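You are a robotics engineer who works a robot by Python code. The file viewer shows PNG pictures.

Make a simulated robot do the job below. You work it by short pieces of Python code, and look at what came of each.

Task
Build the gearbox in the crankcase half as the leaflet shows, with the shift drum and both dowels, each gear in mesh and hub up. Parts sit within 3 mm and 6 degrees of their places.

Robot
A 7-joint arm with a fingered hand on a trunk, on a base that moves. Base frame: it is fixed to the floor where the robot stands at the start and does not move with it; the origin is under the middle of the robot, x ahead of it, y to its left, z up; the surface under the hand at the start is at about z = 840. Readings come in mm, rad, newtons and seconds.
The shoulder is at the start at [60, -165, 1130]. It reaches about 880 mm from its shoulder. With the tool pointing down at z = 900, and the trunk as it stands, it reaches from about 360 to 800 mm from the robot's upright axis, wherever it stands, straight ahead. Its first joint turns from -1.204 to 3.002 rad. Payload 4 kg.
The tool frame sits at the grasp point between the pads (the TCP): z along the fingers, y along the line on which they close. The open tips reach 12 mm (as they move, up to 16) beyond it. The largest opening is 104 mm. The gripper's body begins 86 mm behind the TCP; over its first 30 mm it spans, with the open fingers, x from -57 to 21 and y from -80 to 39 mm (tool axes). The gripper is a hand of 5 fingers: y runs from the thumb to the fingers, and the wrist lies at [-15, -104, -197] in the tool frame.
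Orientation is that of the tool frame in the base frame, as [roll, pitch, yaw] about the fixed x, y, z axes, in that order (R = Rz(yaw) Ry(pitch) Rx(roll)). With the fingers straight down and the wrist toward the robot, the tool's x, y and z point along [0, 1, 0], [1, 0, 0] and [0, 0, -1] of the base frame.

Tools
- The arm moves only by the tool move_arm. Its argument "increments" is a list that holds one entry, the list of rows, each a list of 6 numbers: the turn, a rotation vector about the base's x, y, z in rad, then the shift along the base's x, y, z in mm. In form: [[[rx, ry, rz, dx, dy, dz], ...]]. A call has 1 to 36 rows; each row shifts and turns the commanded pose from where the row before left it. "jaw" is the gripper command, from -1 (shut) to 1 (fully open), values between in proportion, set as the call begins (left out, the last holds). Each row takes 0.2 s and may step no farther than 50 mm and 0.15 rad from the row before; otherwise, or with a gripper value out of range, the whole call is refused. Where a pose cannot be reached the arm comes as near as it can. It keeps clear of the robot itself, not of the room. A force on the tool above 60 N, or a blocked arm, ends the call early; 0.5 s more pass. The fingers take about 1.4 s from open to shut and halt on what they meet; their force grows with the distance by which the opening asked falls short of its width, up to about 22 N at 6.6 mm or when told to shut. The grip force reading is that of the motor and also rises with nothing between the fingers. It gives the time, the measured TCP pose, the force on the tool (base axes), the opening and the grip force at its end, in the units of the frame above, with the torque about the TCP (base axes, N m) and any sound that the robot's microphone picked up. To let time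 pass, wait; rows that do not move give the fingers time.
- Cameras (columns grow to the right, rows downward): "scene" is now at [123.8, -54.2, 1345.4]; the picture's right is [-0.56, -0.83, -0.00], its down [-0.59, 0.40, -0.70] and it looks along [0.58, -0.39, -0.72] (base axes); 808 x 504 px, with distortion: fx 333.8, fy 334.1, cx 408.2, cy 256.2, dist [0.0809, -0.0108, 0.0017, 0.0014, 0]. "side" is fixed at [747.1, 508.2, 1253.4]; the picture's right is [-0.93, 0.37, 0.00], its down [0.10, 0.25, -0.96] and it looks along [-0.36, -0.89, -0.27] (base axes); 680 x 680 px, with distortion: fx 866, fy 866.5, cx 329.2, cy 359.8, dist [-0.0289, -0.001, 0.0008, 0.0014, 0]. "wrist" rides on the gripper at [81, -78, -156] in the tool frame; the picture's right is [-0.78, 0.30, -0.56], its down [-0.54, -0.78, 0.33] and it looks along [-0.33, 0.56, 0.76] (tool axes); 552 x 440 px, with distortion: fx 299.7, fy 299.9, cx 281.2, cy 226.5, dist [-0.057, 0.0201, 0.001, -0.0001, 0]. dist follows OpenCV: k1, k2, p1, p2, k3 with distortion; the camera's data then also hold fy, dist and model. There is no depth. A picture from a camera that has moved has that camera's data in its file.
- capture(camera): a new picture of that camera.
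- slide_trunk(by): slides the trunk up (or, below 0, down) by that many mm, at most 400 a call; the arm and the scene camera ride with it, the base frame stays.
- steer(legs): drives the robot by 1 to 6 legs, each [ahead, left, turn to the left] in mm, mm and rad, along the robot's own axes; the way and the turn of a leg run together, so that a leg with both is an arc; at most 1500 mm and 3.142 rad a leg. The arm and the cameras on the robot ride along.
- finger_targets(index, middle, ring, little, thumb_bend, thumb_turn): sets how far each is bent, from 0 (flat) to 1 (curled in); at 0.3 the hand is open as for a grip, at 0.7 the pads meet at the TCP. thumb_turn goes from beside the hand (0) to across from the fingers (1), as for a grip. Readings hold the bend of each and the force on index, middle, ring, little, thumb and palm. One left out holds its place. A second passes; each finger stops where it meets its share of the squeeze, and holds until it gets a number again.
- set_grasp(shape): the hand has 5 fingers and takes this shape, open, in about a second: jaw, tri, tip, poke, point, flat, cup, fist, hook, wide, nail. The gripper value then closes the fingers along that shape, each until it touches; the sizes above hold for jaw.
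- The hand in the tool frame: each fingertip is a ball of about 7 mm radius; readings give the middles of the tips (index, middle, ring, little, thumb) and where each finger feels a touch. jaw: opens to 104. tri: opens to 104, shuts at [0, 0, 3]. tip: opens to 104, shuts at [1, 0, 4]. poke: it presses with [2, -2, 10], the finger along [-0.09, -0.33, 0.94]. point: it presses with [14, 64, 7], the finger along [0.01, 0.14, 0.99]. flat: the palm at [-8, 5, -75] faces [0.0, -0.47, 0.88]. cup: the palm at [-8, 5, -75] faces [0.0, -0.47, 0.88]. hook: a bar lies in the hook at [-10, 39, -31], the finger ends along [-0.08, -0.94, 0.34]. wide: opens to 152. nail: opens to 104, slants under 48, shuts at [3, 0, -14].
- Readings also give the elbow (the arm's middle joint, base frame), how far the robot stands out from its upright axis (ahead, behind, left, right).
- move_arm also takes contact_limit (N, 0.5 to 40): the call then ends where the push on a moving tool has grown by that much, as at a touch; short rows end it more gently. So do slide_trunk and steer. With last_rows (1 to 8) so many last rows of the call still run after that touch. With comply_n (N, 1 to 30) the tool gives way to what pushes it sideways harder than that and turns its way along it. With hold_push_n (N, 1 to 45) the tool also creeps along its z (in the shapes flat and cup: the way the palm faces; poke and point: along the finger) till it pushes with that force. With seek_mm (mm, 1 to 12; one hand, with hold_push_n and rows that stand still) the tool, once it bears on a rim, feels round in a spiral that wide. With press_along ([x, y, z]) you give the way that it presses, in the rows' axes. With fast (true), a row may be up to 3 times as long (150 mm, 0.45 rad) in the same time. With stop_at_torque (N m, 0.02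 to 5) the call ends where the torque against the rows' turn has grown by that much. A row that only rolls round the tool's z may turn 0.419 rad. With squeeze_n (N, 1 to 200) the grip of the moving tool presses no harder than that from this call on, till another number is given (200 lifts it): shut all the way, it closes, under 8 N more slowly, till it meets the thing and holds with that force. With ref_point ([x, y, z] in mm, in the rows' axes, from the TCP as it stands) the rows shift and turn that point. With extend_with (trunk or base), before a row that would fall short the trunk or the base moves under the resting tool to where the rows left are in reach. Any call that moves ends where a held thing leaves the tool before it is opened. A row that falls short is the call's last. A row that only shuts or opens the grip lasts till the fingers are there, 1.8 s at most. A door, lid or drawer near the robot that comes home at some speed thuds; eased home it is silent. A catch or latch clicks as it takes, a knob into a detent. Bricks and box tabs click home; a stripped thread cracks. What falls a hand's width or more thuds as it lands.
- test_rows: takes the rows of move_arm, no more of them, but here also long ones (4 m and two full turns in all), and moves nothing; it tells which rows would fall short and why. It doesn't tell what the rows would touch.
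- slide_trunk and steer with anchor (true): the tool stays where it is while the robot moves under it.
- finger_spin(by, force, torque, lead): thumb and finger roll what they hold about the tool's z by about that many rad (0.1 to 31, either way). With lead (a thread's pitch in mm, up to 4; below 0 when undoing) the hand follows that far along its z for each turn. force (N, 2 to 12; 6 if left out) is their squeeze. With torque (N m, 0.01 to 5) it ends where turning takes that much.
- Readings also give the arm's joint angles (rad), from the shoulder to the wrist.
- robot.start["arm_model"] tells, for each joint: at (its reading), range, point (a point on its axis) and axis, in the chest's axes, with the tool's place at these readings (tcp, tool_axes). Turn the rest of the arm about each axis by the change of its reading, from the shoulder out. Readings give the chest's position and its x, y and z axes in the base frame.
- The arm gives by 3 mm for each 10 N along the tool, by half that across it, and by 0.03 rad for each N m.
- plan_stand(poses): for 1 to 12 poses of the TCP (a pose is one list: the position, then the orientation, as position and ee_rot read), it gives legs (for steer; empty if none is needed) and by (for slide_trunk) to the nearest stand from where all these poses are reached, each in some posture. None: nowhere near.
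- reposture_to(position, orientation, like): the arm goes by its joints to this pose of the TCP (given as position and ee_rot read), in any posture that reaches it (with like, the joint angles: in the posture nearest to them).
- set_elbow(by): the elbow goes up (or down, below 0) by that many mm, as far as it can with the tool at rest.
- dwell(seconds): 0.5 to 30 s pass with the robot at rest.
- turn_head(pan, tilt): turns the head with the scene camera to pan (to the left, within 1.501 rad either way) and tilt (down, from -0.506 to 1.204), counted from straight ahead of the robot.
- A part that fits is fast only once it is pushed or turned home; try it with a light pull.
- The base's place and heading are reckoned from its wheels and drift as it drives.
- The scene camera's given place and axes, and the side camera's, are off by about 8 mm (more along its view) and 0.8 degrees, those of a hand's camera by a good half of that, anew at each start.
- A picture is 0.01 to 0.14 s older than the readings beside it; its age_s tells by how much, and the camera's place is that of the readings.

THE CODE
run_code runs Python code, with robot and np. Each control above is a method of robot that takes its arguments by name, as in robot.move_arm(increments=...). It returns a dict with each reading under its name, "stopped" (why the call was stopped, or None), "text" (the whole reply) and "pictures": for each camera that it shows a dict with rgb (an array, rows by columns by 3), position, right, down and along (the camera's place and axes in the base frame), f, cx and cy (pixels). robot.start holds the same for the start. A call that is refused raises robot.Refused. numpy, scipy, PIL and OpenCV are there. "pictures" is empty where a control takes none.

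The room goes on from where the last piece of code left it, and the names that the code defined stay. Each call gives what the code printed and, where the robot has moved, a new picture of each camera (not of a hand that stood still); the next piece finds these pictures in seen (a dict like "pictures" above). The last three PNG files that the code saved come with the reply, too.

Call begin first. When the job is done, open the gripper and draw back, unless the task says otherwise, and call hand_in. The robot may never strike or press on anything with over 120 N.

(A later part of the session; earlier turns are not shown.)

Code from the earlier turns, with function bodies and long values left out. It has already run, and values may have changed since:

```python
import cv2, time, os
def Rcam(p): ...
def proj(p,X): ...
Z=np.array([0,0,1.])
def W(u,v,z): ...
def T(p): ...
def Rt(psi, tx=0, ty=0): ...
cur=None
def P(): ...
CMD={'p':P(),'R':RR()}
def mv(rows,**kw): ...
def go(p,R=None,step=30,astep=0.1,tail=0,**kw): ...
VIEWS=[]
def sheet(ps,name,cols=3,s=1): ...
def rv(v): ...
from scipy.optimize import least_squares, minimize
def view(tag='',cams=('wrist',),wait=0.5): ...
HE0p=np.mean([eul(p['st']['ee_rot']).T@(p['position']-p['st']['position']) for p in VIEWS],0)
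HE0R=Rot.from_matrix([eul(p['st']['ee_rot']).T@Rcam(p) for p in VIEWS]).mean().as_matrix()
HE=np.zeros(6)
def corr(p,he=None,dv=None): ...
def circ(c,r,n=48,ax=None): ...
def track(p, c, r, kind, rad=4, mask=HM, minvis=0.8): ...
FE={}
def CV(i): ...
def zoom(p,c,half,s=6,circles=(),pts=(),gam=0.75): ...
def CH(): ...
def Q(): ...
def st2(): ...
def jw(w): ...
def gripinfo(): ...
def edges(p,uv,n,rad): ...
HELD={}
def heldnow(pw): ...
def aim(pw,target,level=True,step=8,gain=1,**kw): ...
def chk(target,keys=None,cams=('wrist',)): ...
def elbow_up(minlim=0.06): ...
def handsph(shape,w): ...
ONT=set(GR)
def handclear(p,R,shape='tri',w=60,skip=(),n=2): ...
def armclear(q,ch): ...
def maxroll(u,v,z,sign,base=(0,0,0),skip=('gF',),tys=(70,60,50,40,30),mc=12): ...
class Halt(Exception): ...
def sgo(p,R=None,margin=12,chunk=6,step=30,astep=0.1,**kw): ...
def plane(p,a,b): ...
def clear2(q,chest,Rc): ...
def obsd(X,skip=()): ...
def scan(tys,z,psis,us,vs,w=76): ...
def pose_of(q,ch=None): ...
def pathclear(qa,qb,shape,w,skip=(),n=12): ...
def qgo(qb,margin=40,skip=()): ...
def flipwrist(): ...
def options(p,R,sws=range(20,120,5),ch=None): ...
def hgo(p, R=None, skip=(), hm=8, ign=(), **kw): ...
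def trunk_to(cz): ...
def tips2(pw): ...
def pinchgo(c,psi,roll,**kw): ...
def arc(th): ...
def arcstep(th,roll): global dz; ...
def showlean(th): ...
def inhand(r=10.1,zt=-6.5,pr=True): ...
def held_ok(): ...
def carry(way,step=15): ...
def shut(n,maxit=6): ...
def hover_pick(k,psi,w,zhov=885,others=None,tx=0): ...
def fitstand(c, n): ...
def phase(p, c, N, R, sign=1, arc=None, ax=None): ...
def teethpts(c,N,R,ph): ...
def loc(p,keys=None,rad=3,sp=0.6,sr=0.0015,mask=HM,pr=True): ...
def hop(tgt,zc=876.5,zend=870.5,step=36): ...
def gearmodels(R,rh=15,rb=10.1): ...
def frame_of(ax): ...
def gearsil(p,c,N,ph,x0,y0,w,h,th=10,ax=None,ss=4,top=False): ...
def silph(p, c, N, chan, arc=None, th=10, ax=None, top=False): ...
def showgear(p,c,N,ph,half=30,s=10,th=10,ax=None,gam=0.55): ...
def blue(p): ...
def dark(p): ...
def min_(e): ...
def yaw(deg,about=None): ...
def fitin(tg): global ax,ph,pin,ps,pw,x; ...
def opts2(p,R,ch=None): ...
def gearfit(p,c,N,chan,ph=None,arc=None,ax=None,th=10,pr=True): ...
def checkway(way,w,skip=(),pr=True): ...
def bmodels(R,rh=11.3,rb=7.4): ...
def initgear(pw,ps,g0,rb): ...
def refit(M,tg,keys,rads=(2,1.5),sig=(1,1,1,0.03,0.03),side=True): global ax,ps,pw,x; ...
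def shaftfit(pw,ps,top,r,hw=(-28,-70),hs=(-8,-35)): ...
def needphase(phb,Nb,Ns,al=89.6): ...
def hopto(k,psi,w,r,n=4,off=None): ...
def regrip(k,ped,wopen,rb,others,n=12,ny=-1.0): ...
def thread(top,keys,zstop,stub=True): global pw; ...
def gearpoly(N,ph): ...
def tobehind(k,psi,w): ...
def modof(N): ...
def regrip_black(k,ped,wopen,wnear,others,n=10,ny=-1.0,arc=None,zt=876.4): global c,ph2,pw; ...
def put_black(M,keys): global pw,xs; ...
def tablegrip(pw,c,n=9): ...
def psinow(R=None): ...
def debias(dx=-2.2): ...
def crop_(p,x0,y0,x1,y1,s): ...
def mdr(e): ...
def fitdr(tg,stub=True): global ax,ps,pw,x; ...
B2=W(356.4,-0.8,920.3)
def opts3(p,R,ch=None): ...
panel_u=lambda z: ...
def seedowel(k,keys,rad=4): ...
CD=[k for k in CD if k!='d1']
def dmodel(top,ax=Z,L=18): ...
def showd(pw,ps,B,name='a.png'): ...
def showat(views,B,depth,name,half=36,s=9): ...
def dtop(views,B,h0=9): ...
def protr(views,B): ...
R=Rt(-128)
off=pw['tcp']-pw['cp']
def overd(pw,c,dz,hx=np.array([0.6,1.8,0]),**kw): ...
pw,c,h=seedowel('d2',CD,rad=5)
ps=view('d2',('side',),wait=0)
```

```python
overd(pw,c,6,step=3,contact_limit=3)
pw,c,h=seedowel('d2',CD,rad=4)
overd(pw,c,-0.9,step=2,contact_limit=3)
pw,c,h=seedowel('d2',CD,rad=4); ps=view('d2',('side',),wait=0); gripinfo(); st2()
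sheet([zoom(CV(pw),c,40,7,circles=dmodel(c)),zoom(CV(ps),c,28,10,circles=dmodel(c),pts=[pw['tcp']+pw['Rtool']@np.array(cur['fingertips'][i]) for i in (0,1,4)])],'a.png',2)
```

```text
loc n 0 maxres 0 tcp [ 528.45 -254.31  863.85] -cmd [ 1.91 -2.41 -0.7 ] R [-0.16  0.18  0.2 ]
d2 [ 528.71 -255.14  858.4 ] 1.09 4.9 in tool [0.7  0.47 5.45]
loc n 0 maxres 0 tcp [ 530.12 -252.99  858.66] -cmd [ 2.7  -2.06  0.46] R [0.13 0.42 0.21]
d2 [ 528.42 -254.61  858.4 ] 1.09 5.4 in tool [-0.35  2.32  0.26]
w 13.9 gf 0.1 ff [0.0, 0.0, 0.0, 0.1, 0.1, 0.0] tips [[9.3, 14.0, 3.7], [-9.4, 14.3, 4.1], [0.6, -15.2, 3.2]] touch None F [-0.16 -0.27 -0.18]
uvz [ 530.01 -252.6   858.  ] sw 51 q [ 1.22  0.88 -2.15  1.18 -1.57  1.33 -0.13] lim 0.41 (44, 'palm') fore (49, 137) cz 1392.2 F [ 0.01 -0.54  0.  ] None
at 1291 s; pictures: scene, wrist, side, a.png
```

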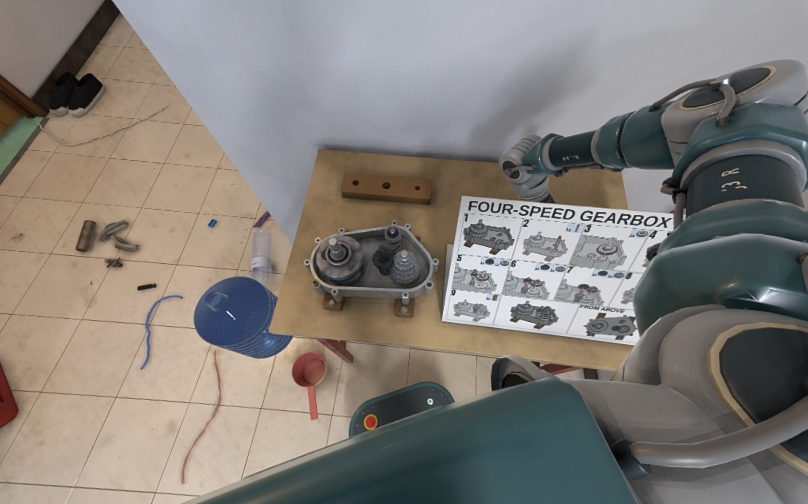

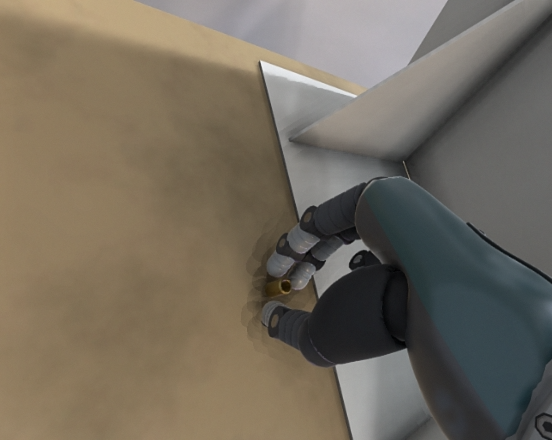

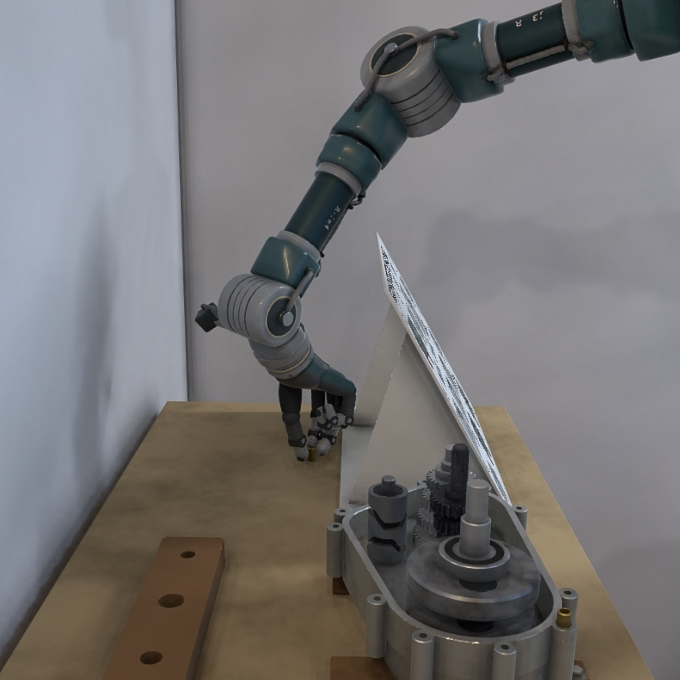

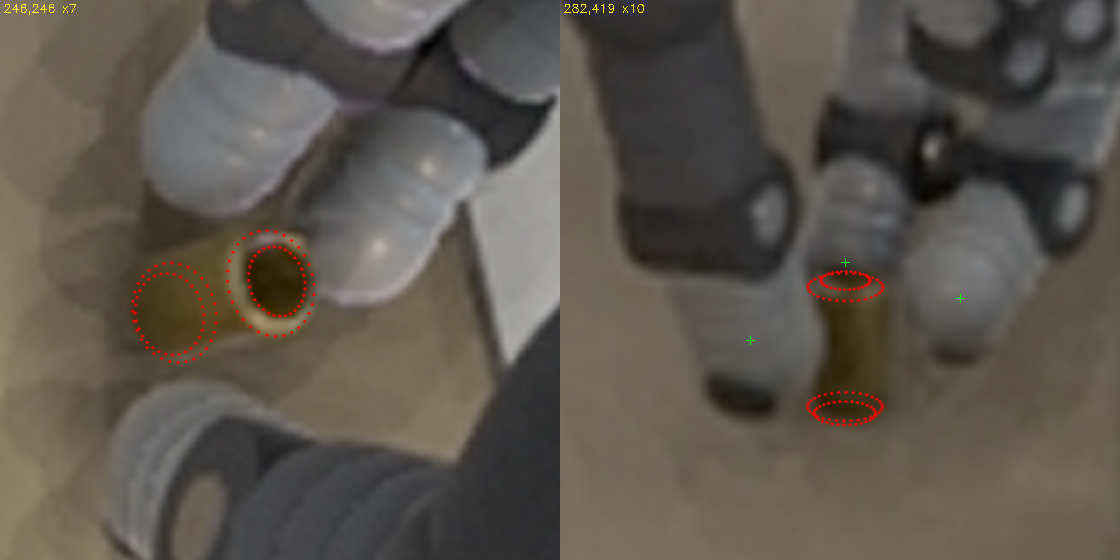

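```python
go(CMD['p']-0.7*Z-0.4*CMD['R'][:,0],step=1,contact_limit=3)
pw,c,h=seedowel('d2',CD,rad=4); print(T(P()))
shut(5)
ONT.discard('d2')
mv([[0.]*6]*3,jaw=-1,squeeze_n=7); gripinfo()
pw0=view('d2 held'); loc(pw0,CD)
go(CMD['p']+12*Z,step=3); gripinfo()
HELD['p']=np.array([0.5,2.6,17.0]); HELD['a']=np.array([0,0,-1.])
pw,ps=view('d2 lifted',('wrist','side')); loc(pw,CD)
pt,ax=heldnow(pw); m=dmodel(pt+18*ax,ax)
sheet([zoom(CV(pw),pt+9*ax,22,14,circles=m,gam=0.6),zoom(CV(ps),pt+9*ax,22,14,circles=m,gam=0.6)],'a.png',2)
```

```text
loc n 0 maxres 0 tcp [ 529.1  -252.6   857.09] -cmd [ 1.99 -1.91 -0.41] R [0.03 0.36 0.21]
d2 [ 528.54 -254.64  858.4 ] 1.07 5.5 in tool [ 0.81  1.95 -1.32]
[ 529.77 -250.97  857.3 ]
w 2.9 gf 3.5 ff [2.0, 2.4, 0.1, 0.1, 2.9, 0.0] tips [[9.2, 7.9, 3.9], [-8.5, 9.3, 4.1], [0.3, -8.7, 3.2]] touch [[3.7, 4.5, 4.0], [-4.1, 4.5, 3.8], None, None, [1.2, -2.8, 2.7]] F [ 0.2   0.29 -0.32]
w 1.5 gf 5.7 ff [2.1, 2.5, 0.0, 0.0, 4.0, 0.0] tips [[9.2, 7.9, 3.9], [-8.6, 7.2, 3.8], [0.6, -8.4, 2.9]] touch [[5.7, 4.4, 3.6], [-4.2, 4.8, 3.1], None, None, [0.7, -1.2, 3.3]] F [-0.07  0.21  0.15]
loc n 0 maxres 0 tcp [ 529.34 -254.13  857.5 ] -cmd [ 2.23 -3.45  0.  ] R [0.08 0.34 0.32]
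w 2.1 gf 4.4 ff [2.7, 3.0, 0.1, 0.0, 4.3, 0.0] tips [[9.2, 7.9, 3.9], [-8.9, 8.1, 4.3], [0.6, -8.4, 2.9]] touch [[3.7, 5.8, 3.4], [-4.5, 4.7, 3.2], None, None, [0.8, -2.3, 3.4]] F [-0.97  0.25  0.1 ]
loc n 0 maxres 0 tcp [ 529.17 -252.89  869.17] -cmd [ 2.06 -2.2  -0.33] R [0.15 0.36 0.26]
at 1301 s; pictures: scene, wrist, side, a.png
```

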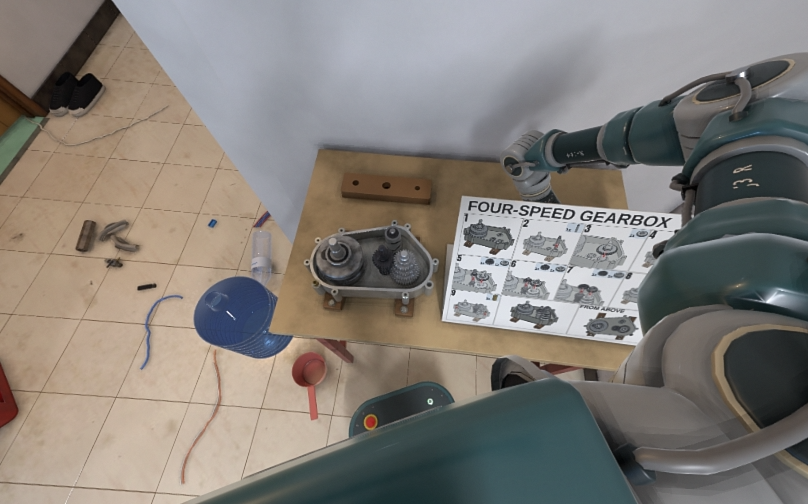

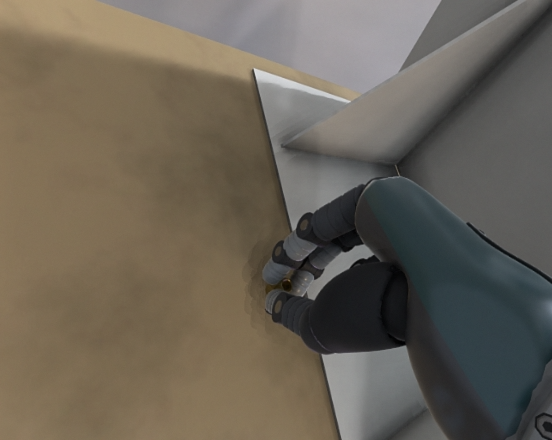

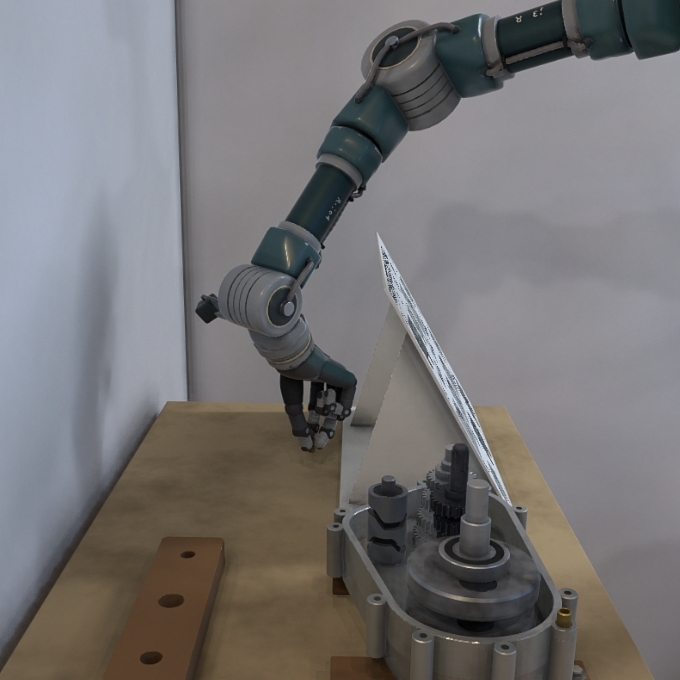

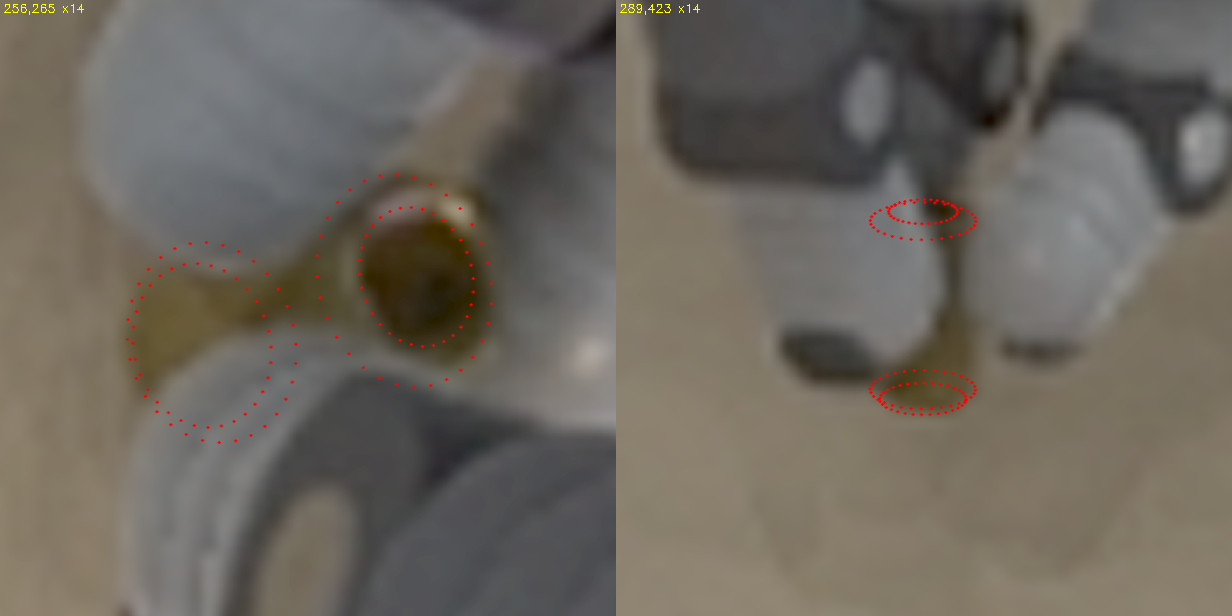

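```python
carry([(560,-250,925,-128),(572,-150,985,-122),(575,-30,1030,-115),(540,80,1060,-115)],step=12); st2(); gripinfo()
for psi in (-110,-120,-125,-130,-135,-140,-145,-150,-160,-170,-180):
    R=Rt(psi); 
    for dz in (-5.5,25,60,110):
        p=B2+dz*Z-R@HELD['p']; o=[x for x in options(p,R,range(30,110,10)) if x[1]>0.1]
        print(psi,dz,handclear(p,R,'tri',2 if dz>0 else 10,(),4),[(x[0],x[1],x[2]) for x in o[:1]])
```

```text
uvz [ 541.66   77.81 1059.9 ] sw 73 q [ 1.53  0.36 -1.94  1.23 -1.4   1.84  0.12] lim 0.17 (83, 'cam') fore (199, 145) cz 1394.4 F [-0.2 -0.3 -0.2] None
w 2.1 gf 5.0 ff [2.8, 3.1, 0.0, 0.1, 4.3, 0.1] tips [[9.2, 7.9, 3.9], [-9.5, 6.4, 3.8], [0.2, -6.3, 2.9]] touch [[5.2, 5.3, 4.4], [-4.2, 5.0, 2.7], None, None, [0.1, -2.4, 2.6]] F [-0.2 -0.3 -0.2]
-110 -5.5 [(4, 'leaf', 2), (8, 'case', 14), (8, 'gCo', 16), (9, 'out', 19)] [(60, 0.22, (15, 'palm'))]
-110 25 [(16, 'leaf', 1), (23, 'gCo', 14), (23, 'out', 17), (28, 'gCh', 15)] [(60, 0.23, (30, 'palm'))]
-110 60 [(28, 'leaf', 0), (38, 'out', 14), (45, 'gCh', 14), (47, 'gCo', 14)] [(50, 0.11, (47, 'palm'))]
-110 110 [(51, 'leaf', 0), (73, 'out', 14), (88, 'gCh', 14), (89, 'in', 14)] [(50, 0.14, (72, 'palm'))]
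-120 -5.5 [(6, 'gCo', 16), (6, 'leaf', 2), (7, 'out', 19), (8, 'case', 14)] [(60, 0.24, (18, 'palm'))]
-120 25 [(17, 'leaf', 1), (21, 'out', 17), (23, 'gCo', 14), (27, 'gCh', 15)] [(60, 0.24, (33, 'palm'))]
-120 60 [(29, 'leaf', 0), (37, 'out', 14), (45, 'gCh', 14), (47, 'gCo', 14)] [(50, 0.11, (49, 'palm'))]
-120 110 [(52, 'leaf', 0), (72, 'out', 14), (88, 'gCh', 14), (89, 'in', 14)] [(50, 0.14, (74, 'palm'))]
-125 -5.5 [(6, 'gCo', 16), (6, 'out', 19), (7, 'leaf', 1), (9, 'case', 14)] [(60, 0.24, (19, 'palm'))]
-125 25 [(17, 'leaf', 0), (21, 'out', 17), (22, 'gCo', 14), (27, 'gCh', 15)] [(60, 0.25, (34, 'palm'))]
-125 60 [(30, 'leaf', 0), (37, 'out', 14), (45, 'gCh', 14), (47, 'gCo', 14)] [(50, 0.11, (50, 'palm'))]
-125 110 [(53, 'leaf', 0), (72, 'out', 14), (88, 'gCh', 14), (89, 'in', 14)] [(50, 0.13, (75, 'palm'))]
-130 -5.5 [(6, 'gCo', 16), (6, 'out', 19), (8, 'case', 14), (8, 'leaf', 1)] [(60, 0.25, (21, 'palm'))]
-130 25 [(18, 'leaf', 0), (21, 'out', 17), (22, 'gCo', 14), (27, 'gCh', 15)] [(60, 0.25, (35, 'palm'))]
-130 60 [(31, 'leaf', 0), (37, 'out', 14), (45, 'gCh', 14), (47, 'gCo', 14)] [(50, 0.11, (51, 'palm'))]
-130 110 [(54, 'leaf', 0), (72, 'out', 14), (88, 'gCh', 14), (89, 'in', 14)] [(50, 0.13, (76, 'palm'))]
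-135 -5.5 [(6, 'out', 19), (7, 'gCo', 16), (8, 'case', 14), (9, 'leaf', 1)] [(60, 0.25, (22, 'cam'))]
-135 25 [(18, 'leaf', 0), (22, 'out', 17), (23, 'gCo', 14), (27, 'gCh', 15)] [(60, 0.26, (28, 'cam'))]
-135 60 [(31, 'leaf', 0), (37, 'out', 14), (45, 'gCh', 14), (47, 'gCo', 14)] [(50, 0.11, (52, 'cam'))]
-135 110 [(55, 'leaf', 0), (72, 'out', 14), (88, 'gCh', 14), (90, 'in', 14)] [(50, 0.12, (77, 'palm'))]
-140 -5.5 [(7, 'out', 19), (8, 'case', 14), (8, 'gCo', 16), (11, 'leaf', 1)] [(60, 0.26, (14, 'cam'))]
-140 25 [(19, 'leaf', 0), (23, 'gCo', 14), (23, 'out', 17), (28, 'gCh', 15)] [(60, 0.26, (21, 'cam'))]
-140 60 [(32, 'leaf', 0), (38, 'out', 14), (45, 'gCh', 14), (47, 'gCo', 14)] [(50, 0.11, (47, 'cam'))]
-140 110 [(56, 'leaf', 0), (73, 'out', 14), (88, 'gCh', 14), (90, 'in', 14)] [(50, 0.12, (77, 'palm'))]
-145 -5.5 [(6, 'leaf', 45), (8, 'case', 14), (9, 'gCo', 16), (9, 'out', 19)] [(60, 0.26, (6, 'cam'))]
-145 25 [(14, 'leaf', 45), (23, 'gCo', 14), (24, 'out', 17), (28, 'gCh', 15)] [(60, 0.26, (14, 'cam'))]
-145 60 [(33, 'leaf', 0), (38, 'out', 14), (46, 'gCh', 14), (47, 'gCo', 14)] [(60, 0.26, (43, 'cam'))]
-145 110 [(57, 'leaf', 0), (73, 'out', 14), (88, 'gCh', 14), (91, 'in', 14)] [(50, 0.11, (77, 'palm'))]
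-150 -5.5 [(-1, 'leaf', 45), (8, 'case', 14), (10, 'gCo', 16), (11, 'out', 19)] [(60, 0.27, (-1, 'cam'))]
-150 25 [(9, 'leaf', 45), (24, 'gCo', 14), (25, 'out', 17), (29, 'gCh', 15)] [(60, 0.26, (9, 'cam'))]
-150 60 [(34, 'leaf', 0), (38, 'out', 14), (46, 'gCh', 14), (48, 'gCo', 14)] [(60, 0.26, (41, 'cam'))]
-150 110 [(56, 'leaf', 14), (73, 'out', 14), (88, 'gCh', 14), (92, 'in', 14)] [(60, 0.27, (76, 'palm'))]
-160 -5.5 [(-8, 'leaf', 45), (8, 'case', 14), (14, 'gCo', 16), (15, 'out', 19)] [(60, 0.27, (-9, 'cam'))]
-160 25 [(5, 'leaf', 45), (25, 'gCo', 14), (28, 'out', 16), (31, 'gCh', 14)] [(60, 0.27, (5, 'cam'))]
-160 60 [(36, 'leaf', 0), (40, 'out', 14), (47, 'gCh', 14), (48, 'gCo', 14)] [(60, 0.26, (39, 'cam'))]
-160 110 [(53, 'leaf', 14), (74, 'out', 14), (89, 'gCh', 14), (93, 'in', 14)] [(60, 0.26, (71, 'palm'))]
-170 -5.5 [(-15, 'leaf', 45), (8, 'case', 14), (18, 'gCo', 16), (19, 'gBo', 14)] [(60, 0.28, (-15, 'cam'))]
-170 25 [(2, 'leaf', 45), (27, 'gCo', 14), (32, 'out', 16), (33, 'gCh', 14)] [(60, 0.27, (3, 'cam'))]
-170 60 [(35, 'leaf', 14), (42, 'out', 14), (48, 'gCh', 14), (49, 'gCo', 14)] [(60, 0.26, (37, 'cam'))]
-170 110 [(51, 'leaf', 14), (75, 'out', 14), (90, 'gCh', 14), (94, 'gCo', 14)] [(60, 0.24, (65, 'palm'))]
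-180 -5.5 [(-16, 'leaf', 45), (7, 'case', 7), (20, 'out', 27), (22, 'gBo', 14)] [(60, 0.28, (-16, 'cam'))]
-180 25 [(5, 'leaf', 45), (29, 'gCo', 14), (35, 'gCh', 14), (36, 'gBo', 14)] [(60, 0.27, (5, 'cam'))]
-180 60 [(32, 'leaf', 14), (44, 'out', 14), (50, 'gCh', 14), (51, 'gCo', 14)] [(60, 0.25, (32, 'wrist'))]
-180 110 [(50, 'leaf', 14), (76, 'out', 14), (91, 'gCh', 14), (95, 'gCo', 14)] [(60, 0.22, (60, 'palm'))]
at 1311 s; pictures: scene, wrist, side
```

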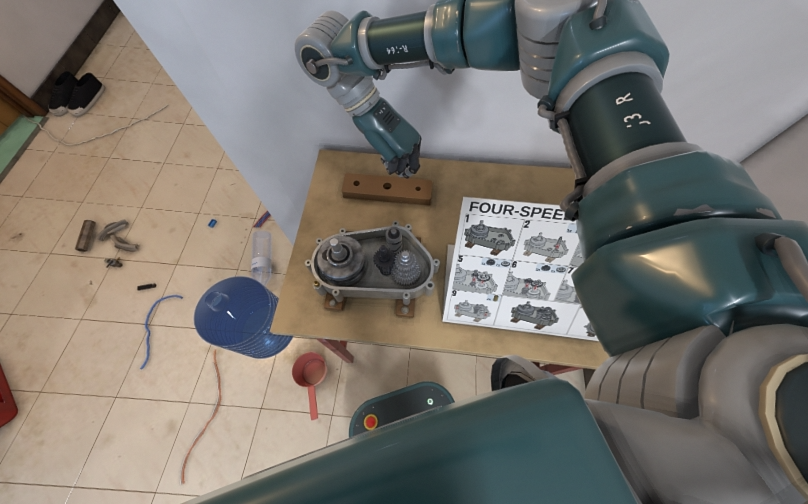

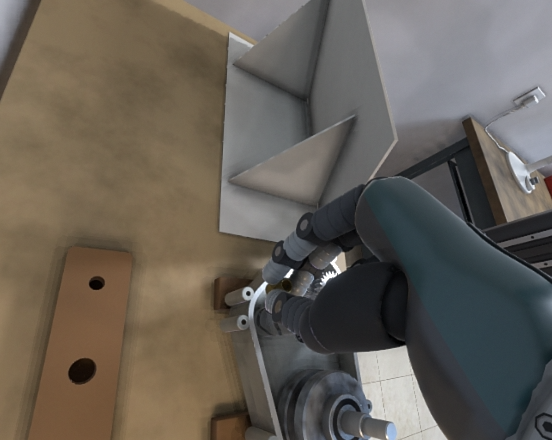

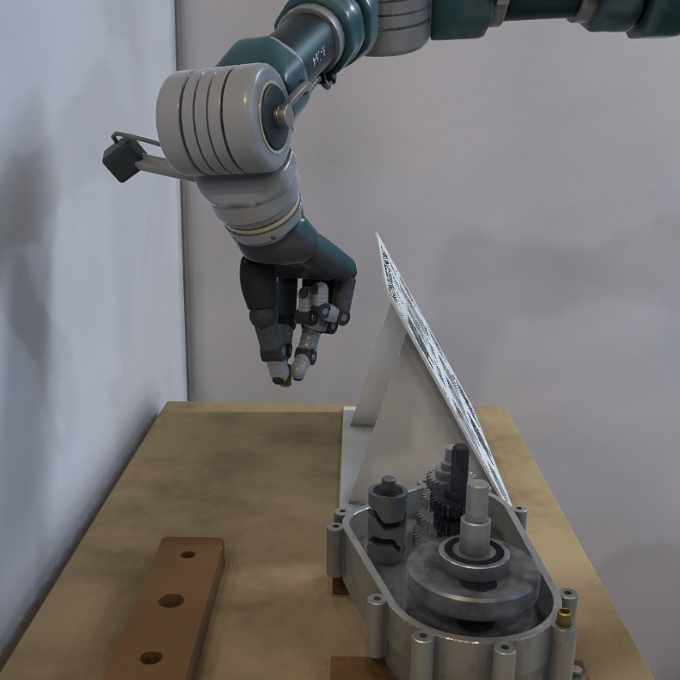

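```python
carry([(450,90,1065,-128),(355,50,1060,-136),(355,5,1030,-136)],step=12); st2(); gripinfo()
CB=['crank','s1','s2','s3','s4','s5','s6','s7','s8','B2']
pw=chk(B2+90*Z,CB)
R=Rt(-136); off=pw['tcp']-pw['cp']
hgo(B2+45*Z-R@HELD['p']-off,R,step=8,hm=10); held_ok(); st2()
pw,ps,pc=chk(B2+45*Z,CB,('wrist','side','scene'))
pt,ax=heldnow(pw); m=dmodel(pt+18*ax,ax)+[(B2,4.9),(B2,9.3)]
sheet([zoom(CV(pw),pt-10*Z,44,7,circles=m,gam=0.6),zoom(CV(ps),pt-10*Z,44,7,circles=m,gam=0.6),zoom(CV(pc),pt-10*Z,31,10,circles=m,gam=0.6)],'a.png',3)
```

```text
uvz [ 357.66    2.78 1029.8 ] sw 73 q [ 1.52  0.64 -2.05  1.94 -1.28  1.52  0.84] lim 0.49 (67, 'palm') fore (131, 265) cz 1395.1 F [-0.48 -0.41 -0.3 ] None
w 2.0 gf 5.2 ff [2.9, 3.0, 0.1, 0.0, 4.2, 0.0] tips [[9.2, 7.9, 3.9], [-9.5, 6.4, 3.8], [0.2, -6.3, 2.9]] touch [[3.6, 6.1, 3.9], [-4.7, 5.0, 2.7], None, None, [0.9, -2.1, 3.1]] F [-0.48 -0.41 -0.3 ]
loc n 3 maxres 0.23 tcp [ 355.49    3.88 1030.09] -cmd [ 0.49 -1.12  0.09] R [0.23 0.17 0.3 ]
   held-target [-2.47  2.58  2.79] tilt [ 0.17 -0.23] F [ 0.06 -0.25  0.11]
uvz [358.53  -0.1  983.8 ] sw 72 q [ 1.43  0.62 -2.08  1.86 -1.36  1.46  0.81] lim 0.48 (39, 'cam') fore (92, 267) cz 1395.1 F [ 0.55 -0.53  0.9 ] None
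loc n 2 maxres 0.19 tcp [357.59  -0.09 983.57] -cmd [ 0.16 -2.57  1.36] R [0.21 0.24 0.18]
   held-target [-0.39 -1.39  1.27] tilt [ 0.24 -0.21] F [0.03 0.36 0.18]
at 1319 s; pictures: scene, wrist, side, a.png
```

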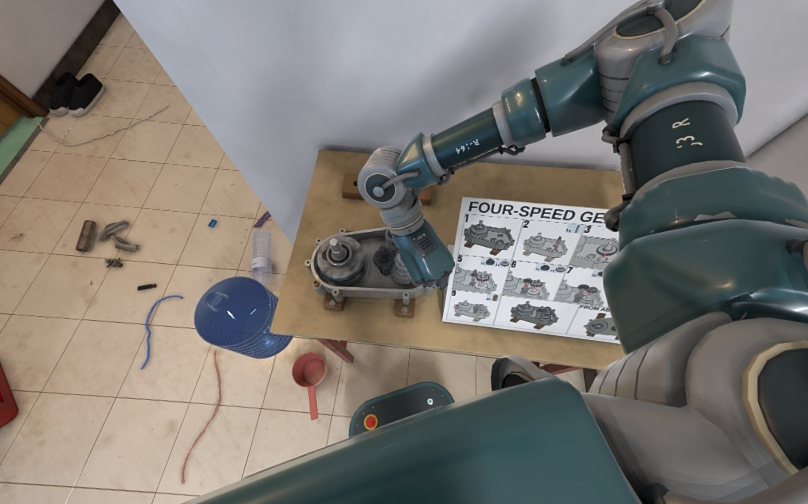

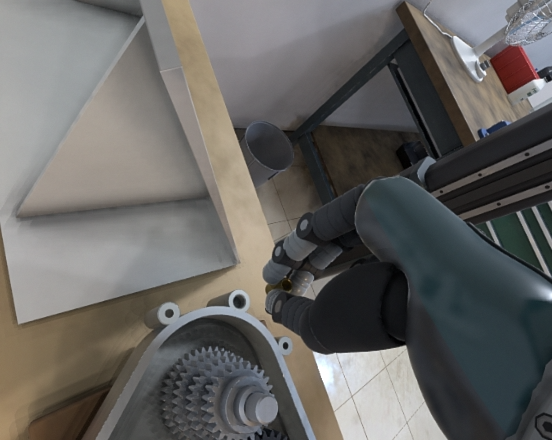

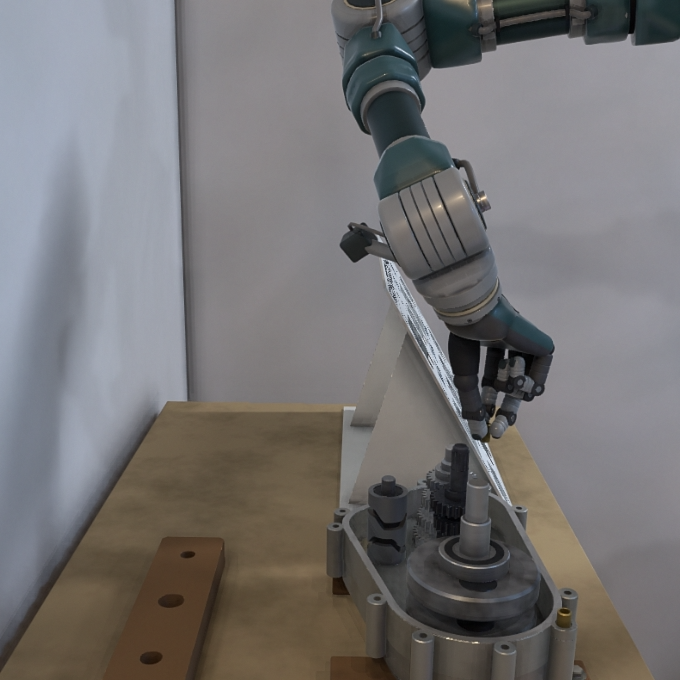

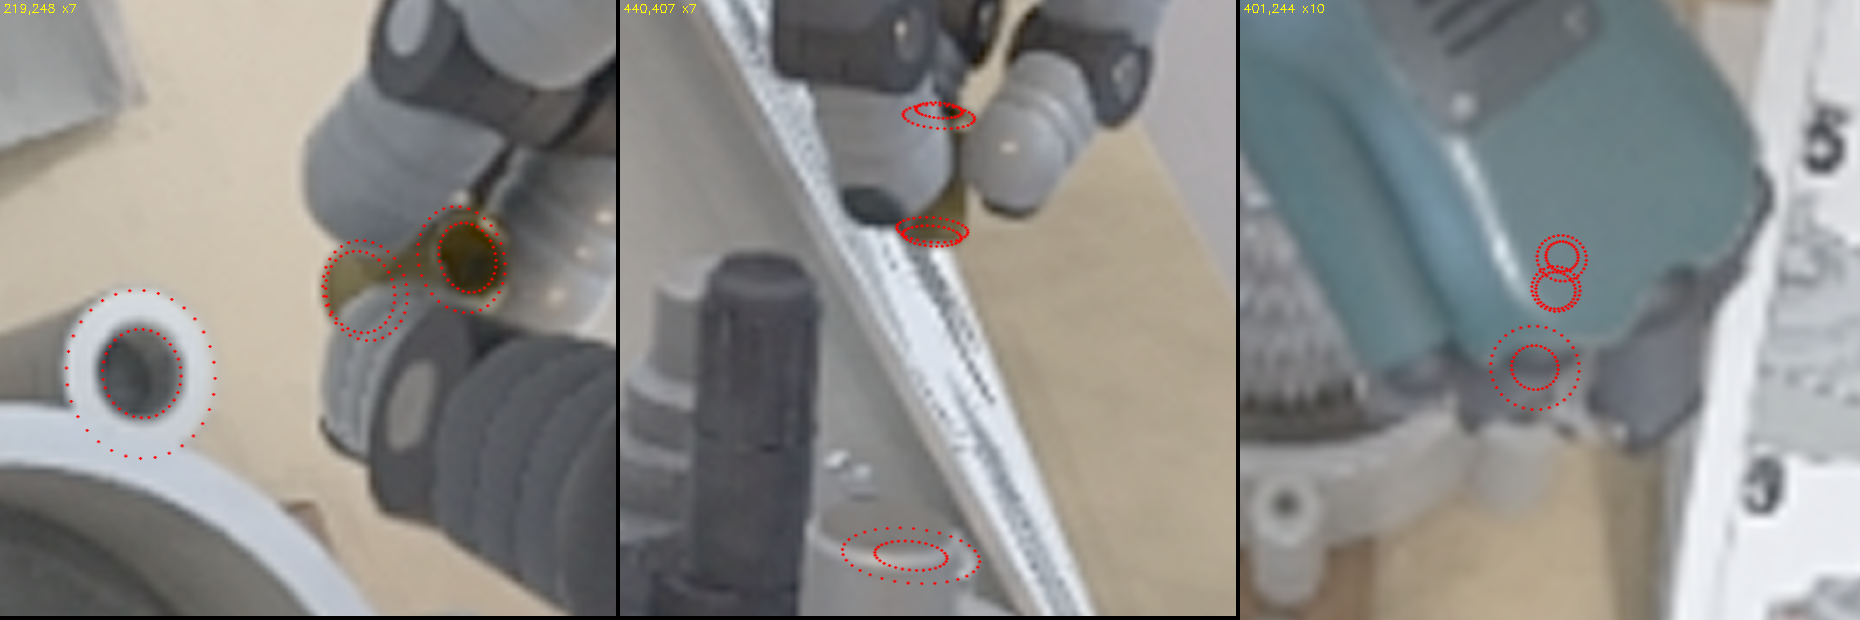

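```python
print({k:T(FE[k]['c']) for k in ('tout','tin','s1','s2','s3','s4','B2')},T(B2))
aim(pw,B2+25*Z,step=4,contact_limit=3); held_ok()
pw=chk(B2+25*Z,CB); st2()
aim(pw,B2+12*Z,step=3,contact_limit=3); held_ok(); st2()
pw,ps,pc=chk(B2+12*Z,CB,('wrist','side','scene'))
def showd2(pw,ps,pc,B,name='a.png'):
    pt,ax=heldnow(pw); m=dmodel(pt+18*ax,ax)+[(B,4.9),(B,9.3)]
    sheet([zoom(CV(pw),pt,31,10,circles=m,gam=0.6),zoom(CV(ps),pt+10*Z,44,7,circles=m,gam=0.6),zoom(CV(pc),pt+10*Z,44,7,circles=m,gam=0.6)],name,3)
showd2(pw,ps,pc,B2); gripinfo()
```

```text
{'tout': array([634.4 , 126.18, 961.94]), 'tin': array([635.  , 206.02, 978.92]), 's1': array([322.71, 191.26, 920.4 ]), 's2': array([329.91,  45.91, 920.53]), 's3': array([409.9 , -10.87, 920.31]), 's4': array([490.49,  57.04, 920.54]), 'B2': array([356.53,  -0.89, 920.17])} [356.4  -0.8 920.3]
loc n 2 maxres 0.24 tcp [357.82   2.18 962.18] -cmd [ 0.07 -1.76  1.24] R [0.53 0.05 0.19]
   held-target [-0.04  0.9  -0.13] tilt [-0.19 -0.32] F [ 0.07  0.28 -0.68]
uvz [360.13   1.53 961.5 ] sw 72 q [ 1.39  0.59 -2.09  1.82 -1.39  1.43  0.8 ] lim 0.47 (28, 'cam') fore (79, 268) cz 1395.8 F [ 0.18  0.62 -0.5 ] None
uvz [359.78   1.06 948.1 ] sw 72 q [ 1.37  0.58 -2.1   1.78 -1.4   1.42  0.79] lim 0.47 (23, 'cam') fore (70, 269) cz 1395.8 F [0.92 0.38 0.3 ] None
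loc n 2 maxres 0.58 tcp [358.92   1.43 950.69] -cmd [ 1.07 -1.71  2.64] R [ 0.36 -0.15  0.06]
   held-target [1.05 0.01 1.39] tilt [-0.2   0.16] F [ 0.19 -0.04 -0.23]
w 2.0 gf 4.9 ff [2.9, 3.1, 0.1, 0.0, 4.2, 0.1] tips [[9.2, 7.9, 3.9], [-9.5, 6.4, 3.8], [0.2, -6.3, 2.9]] touch [[3.6, 6.5, 3.7], [-4.0, 4.3, 3.7], None, None, [0.0, -1.6, 3.1]] F [ 0.19 -0.04 -0.23]
at 1323 s; pictures: scene, wrist, side, a.png
```

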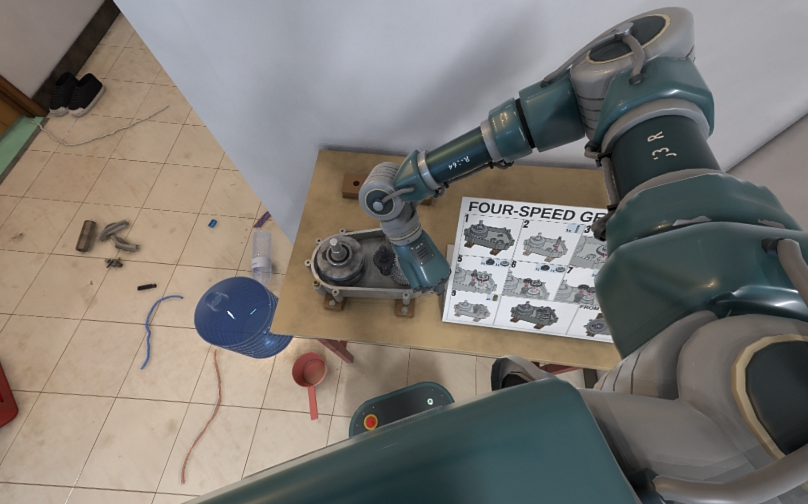

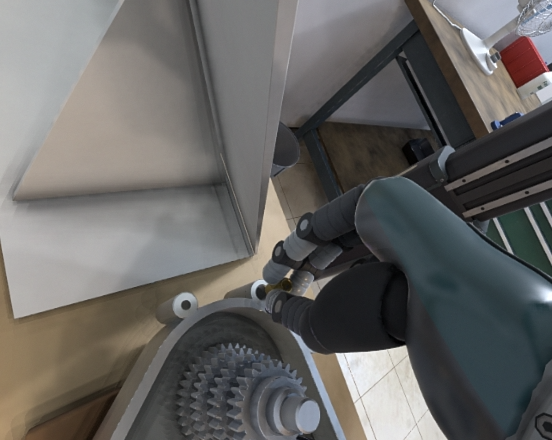

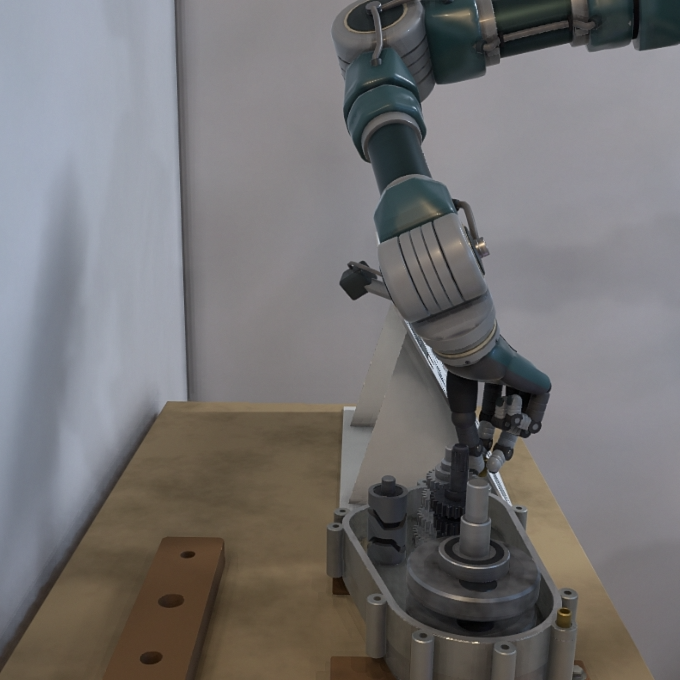

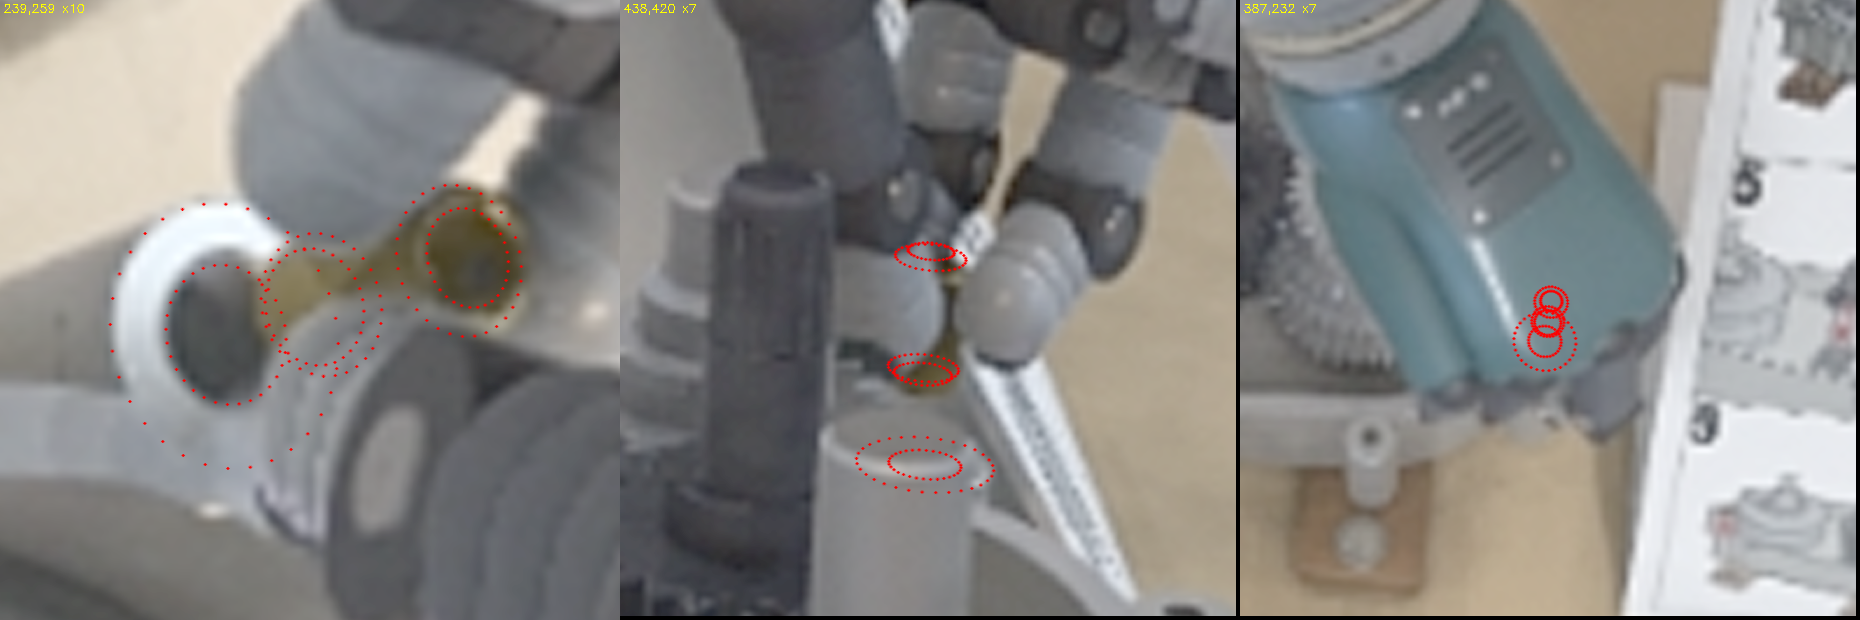

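```python
wv=[v for v in VIEWS if v['cam']=='wrist' and v['tag']=='chk'][-4:]
def arcfit(p,B,specs,rad=2,fixr=None):
    # specs: (r, a0,a1) angles in the picture (deg, 0=right, 90=down); gives the pixel shift of the boss and the radii
    pc=CV(p); c=proj(pc,B)[0]; sh=np.zeros(2); rs=np.array([s[0] for s in specs],float)
    for it in range(3):
        rows=[];rhs=[];ws=[];EE=[]
        for i,(r0,a0,a1) in enumerate(specs):
            X=circ(B,rs[i],72); uv=proj(pc,X); dn=proj(pc,B+(X-B)*(1+1/rs[i]))-uv
            tt=np.roll(uv,-1,0)-np.roll(uv,1,0); tt/=np.linalg.norm(tt,axis=1)[:,None]; n=np.stack([tt[:,1],-tt[:,0]],1); n*=np.sign((n*dn).sum(1))[:,None]
            an=np.degrees(np.arctan2(*(uv-c)[:,::-1].T))%360; k=((an-a0)%360)<=(a1-a0)
            e,w=edges(pc,uv[k]+sh,n[k],rad if it==0 else 1.2); EE.append(e[w>0])
            for ee,ww,u_,n_,d_ in zip(e,w,uv[k],n[k],dn[k]):
                row=np.zeros(2+len(specs)); row[:2]=n_; row[2+i]=0 if fixr else n_@d_; rows.append(row); rhs.append((ee-u_)@n_); ws.append(ww)
        A=np.array(rows); b=np.array(rhs); ws=np.array(ws)
        o=least_squares(lambda x:np.r_[(A@x-b)*ws/0.2,x[2:]*0.01],np.zeros(A.shape[1]),loss='cauchy'); sh=o.x[:2]; rs=rs+o.x[2:]
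    return sh,rs,np.concatenate(EE)
for v in wv[:3]:
    sh,rs,E=arcfit(v,B2,[(9.4,150,400),(5.5,0,360)]); print(T(v['tcp']),sh,rs)
    sh,rs,E=arcfit(v,B2,[(9.45,150,290),(5.5,90,280)],fixr=True); print('     partial',sh)
ims=[]
for v in wv[1:]:
    sh,rs,E=arcfit(v,B2,[(9.45,150,290),(5.5,90,280)],fixr=True)
    im=zoom(CV(v),B2,22,14); c=proj(CV(v),B2)[0]; o=np.round(c-22)
    for q in E: cv2.circle(im,tuple(((q-o)*14).round().astype(int)),2,(0,255,0),-1)
    ims.append(im); print(sh)
sheet(ims,'a.png',3)
```

```text
[ 355.49    3.88 1030.09] [-0.37 -0.14] [9.29 5.09]
     partial [ 0.   -0.01]
[357.59  -0.09 983.57] [-0.21 -0.13] [9.28 5.31]
     partial [-0.05  0.09]
[357.82   2.18 962.18] [-0.2  -0.24] [9.23 5.41]
     partial [-0.05 -0.07]
[-0.05  0.09]
[-0.05 -0.07]
[ 0.63 -0.37]
at 1323 s; pictures: a.png
```

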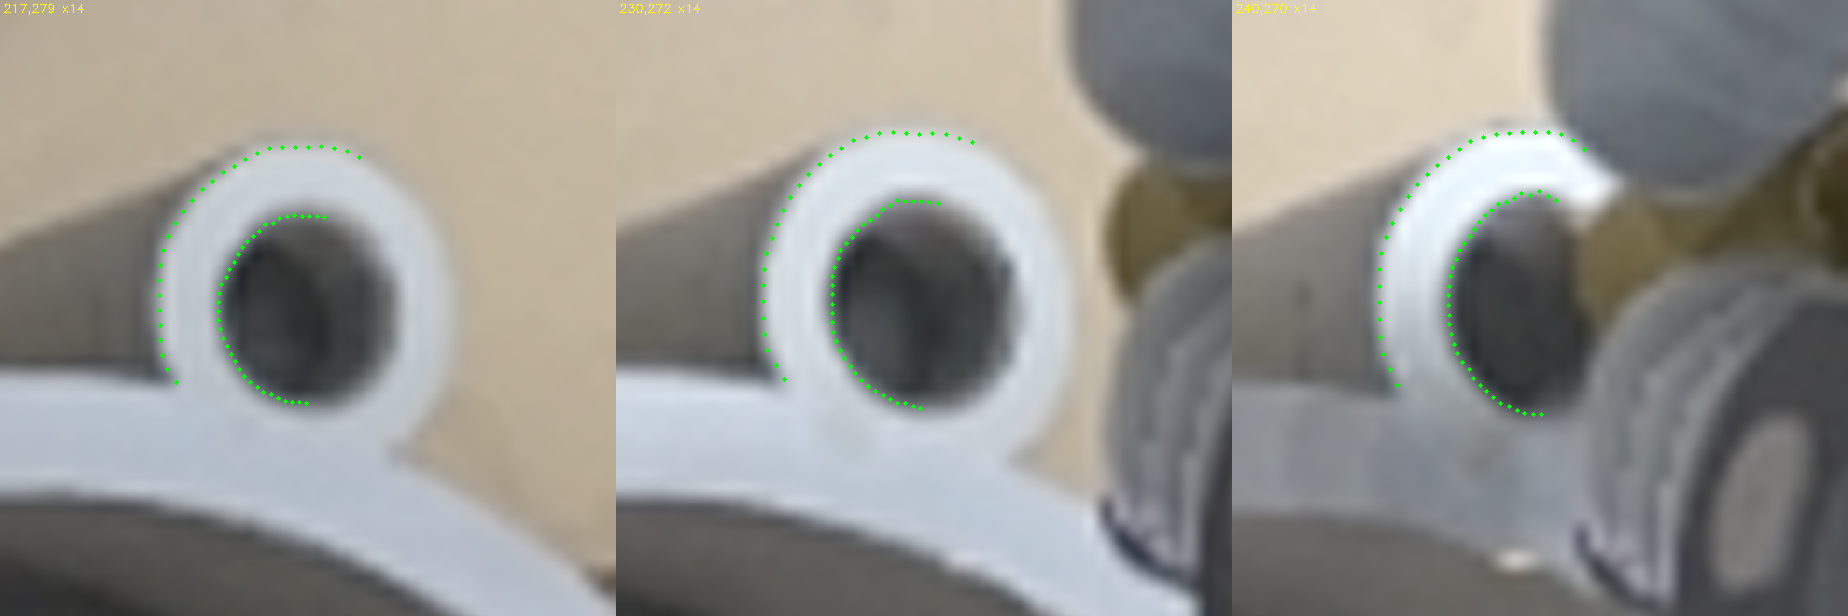

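```python
def toolof(pc):
    Rtool=Rcam(pc)@rv(HE[:3]).T@HE0R.T; return pc['position']-Rtool@(HE0p+HE0R@HE[3:]),Rtool
def locB(p,specs=[(9.45,150,275),(5.5,100,260)],dz=0.5):
    loc(p,['s3'],pr=False); dv0=p['dv'].copy()
    p['dv']=np.zeros(6); tcp,_=toolof(CV(p)); dv00=np.r_[0,0,0,0.45*(np.array(p['st']['position'])-tcp)]; p['dv']=dv0
    for it in range(2):
        pc=CV(p); sh,_,E=arcfit(p,B2,specs,fixr=True); uB=proj(pc,B2)[0]+sh+[-0.2,-0.2]
        t=track(pc,FE['s3']['c'],FE['s3']['r'],FE['s3']['kind'],1.5,mask=None)
        X=np.array([B2,FE['s3']['c']]); uv=np.array([uB,t[0]]); zr=p['st']['position'][2]+dz
        o=least_squares(lambda x:np.r_[((proj(corr(p,HE,x),X)-uv)/np.array([[0.15],[0.25]])).ravel(),x[:3]/0.002,(x[3:]-dv00[3:])/0.7,(toolof(corr(p,HE,x))[0][2]-zr)/0.4],p['dv'],loss='soft_l1',x_scale=[.001]*3+[.5]*3)
        p['dv']=o.x
    p['tcp'],p['Rtool']=toolof(CV(p)); pt,ax=heldnow(p)
    print('locB tcp',T(p['tcp']),'-cmd',T(p['tcp']-p['cp']),'res',o.fun[:4],'dowel-B2',T(pt-B2),'tilt',np.degrees(T(ax)[:2]),'F',T(cur.get('mean force',cur['ft_force'])))
    return E
HELD['p']=np.array([0.45,2.5,17.0])
for v in wv[1:]: locB(v)
showd2(pw,ps,pc,B2,'a.png')
aim(pw,B2+4*Z,step=2,contact_limit=2.5); held_ok(); st2()
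pw,ps,pc=view('chk',('wrist','side','scene')); locB(pw); showd2(pw,ps,pc,B2,'b.png'); gripinfo()
```

```text
locB tcp [357.87  -0.01 984.38] -cmd [ 0.44 -2.49  2.17] res [ 0.16  0.58 -0.02 -1.05] dowel-B2 [-0.09 -1.21 47.08] tilt [ 0.28 -0.22] F [ 0.19 -0.04 -0.23]
locB tcp [357.75   2.32 962.11] -cmd [-0.01 -1.62  1.17] res [ 0.78  0.62 -0.8  -1.31] dowel-B2 [-0.08  1.15 24.8 ] tilt [-0.17 -0.33] F [ 0.19 -0.04 -0.23]
locB tcp [358.25   1.57 948.63] -cmd [ 0.4  -1.57  0.57] res [ 0.84  0.88 -1.   -1.9 ] dowel-B2 [ 0.42  0.26 11.33] tilt [-0.18  0.15] F [ 0.19 -0.04 -0.23]
uvz [358.39   1.03 941.5 ] sw 72 q [ 1.35  0.57 -2.1   1.76 -1.4   1.42  0.77] lim 0.46 (22, 'cam') fore (64, 270) cz 1395.8 F [ 0.32  0.02 -0.7 ] None
locB tcp [357.87   1.42 941.3 ] -cmd [ 0.39 -1.41  0.57] res [-0.25  0.99  0.31 -1.87] dowel-B2 [-0.15  0.12  4.02] tilt [0.47 0.13] F [ 0.14 -0.22  0.1 ]
w 2.0 gf 5.2 ff [3.0, 3.1, 0.0, 0.1, 4.2, 0.0] tips [[9.2, 7.9, 3.9], [-9.5, 6.4, 3.8], [0.2, -6.3, 2.9]] touch [[4.1, 6.0, 3.9], [-3.9, 5.5, 3.3], None, None, [-0.2, -1.9, 2.8]] F [ 0.14 -0.22  0.1 ]
at 1324 s; pictures: scene, wrist, side, a.png, b.png
```

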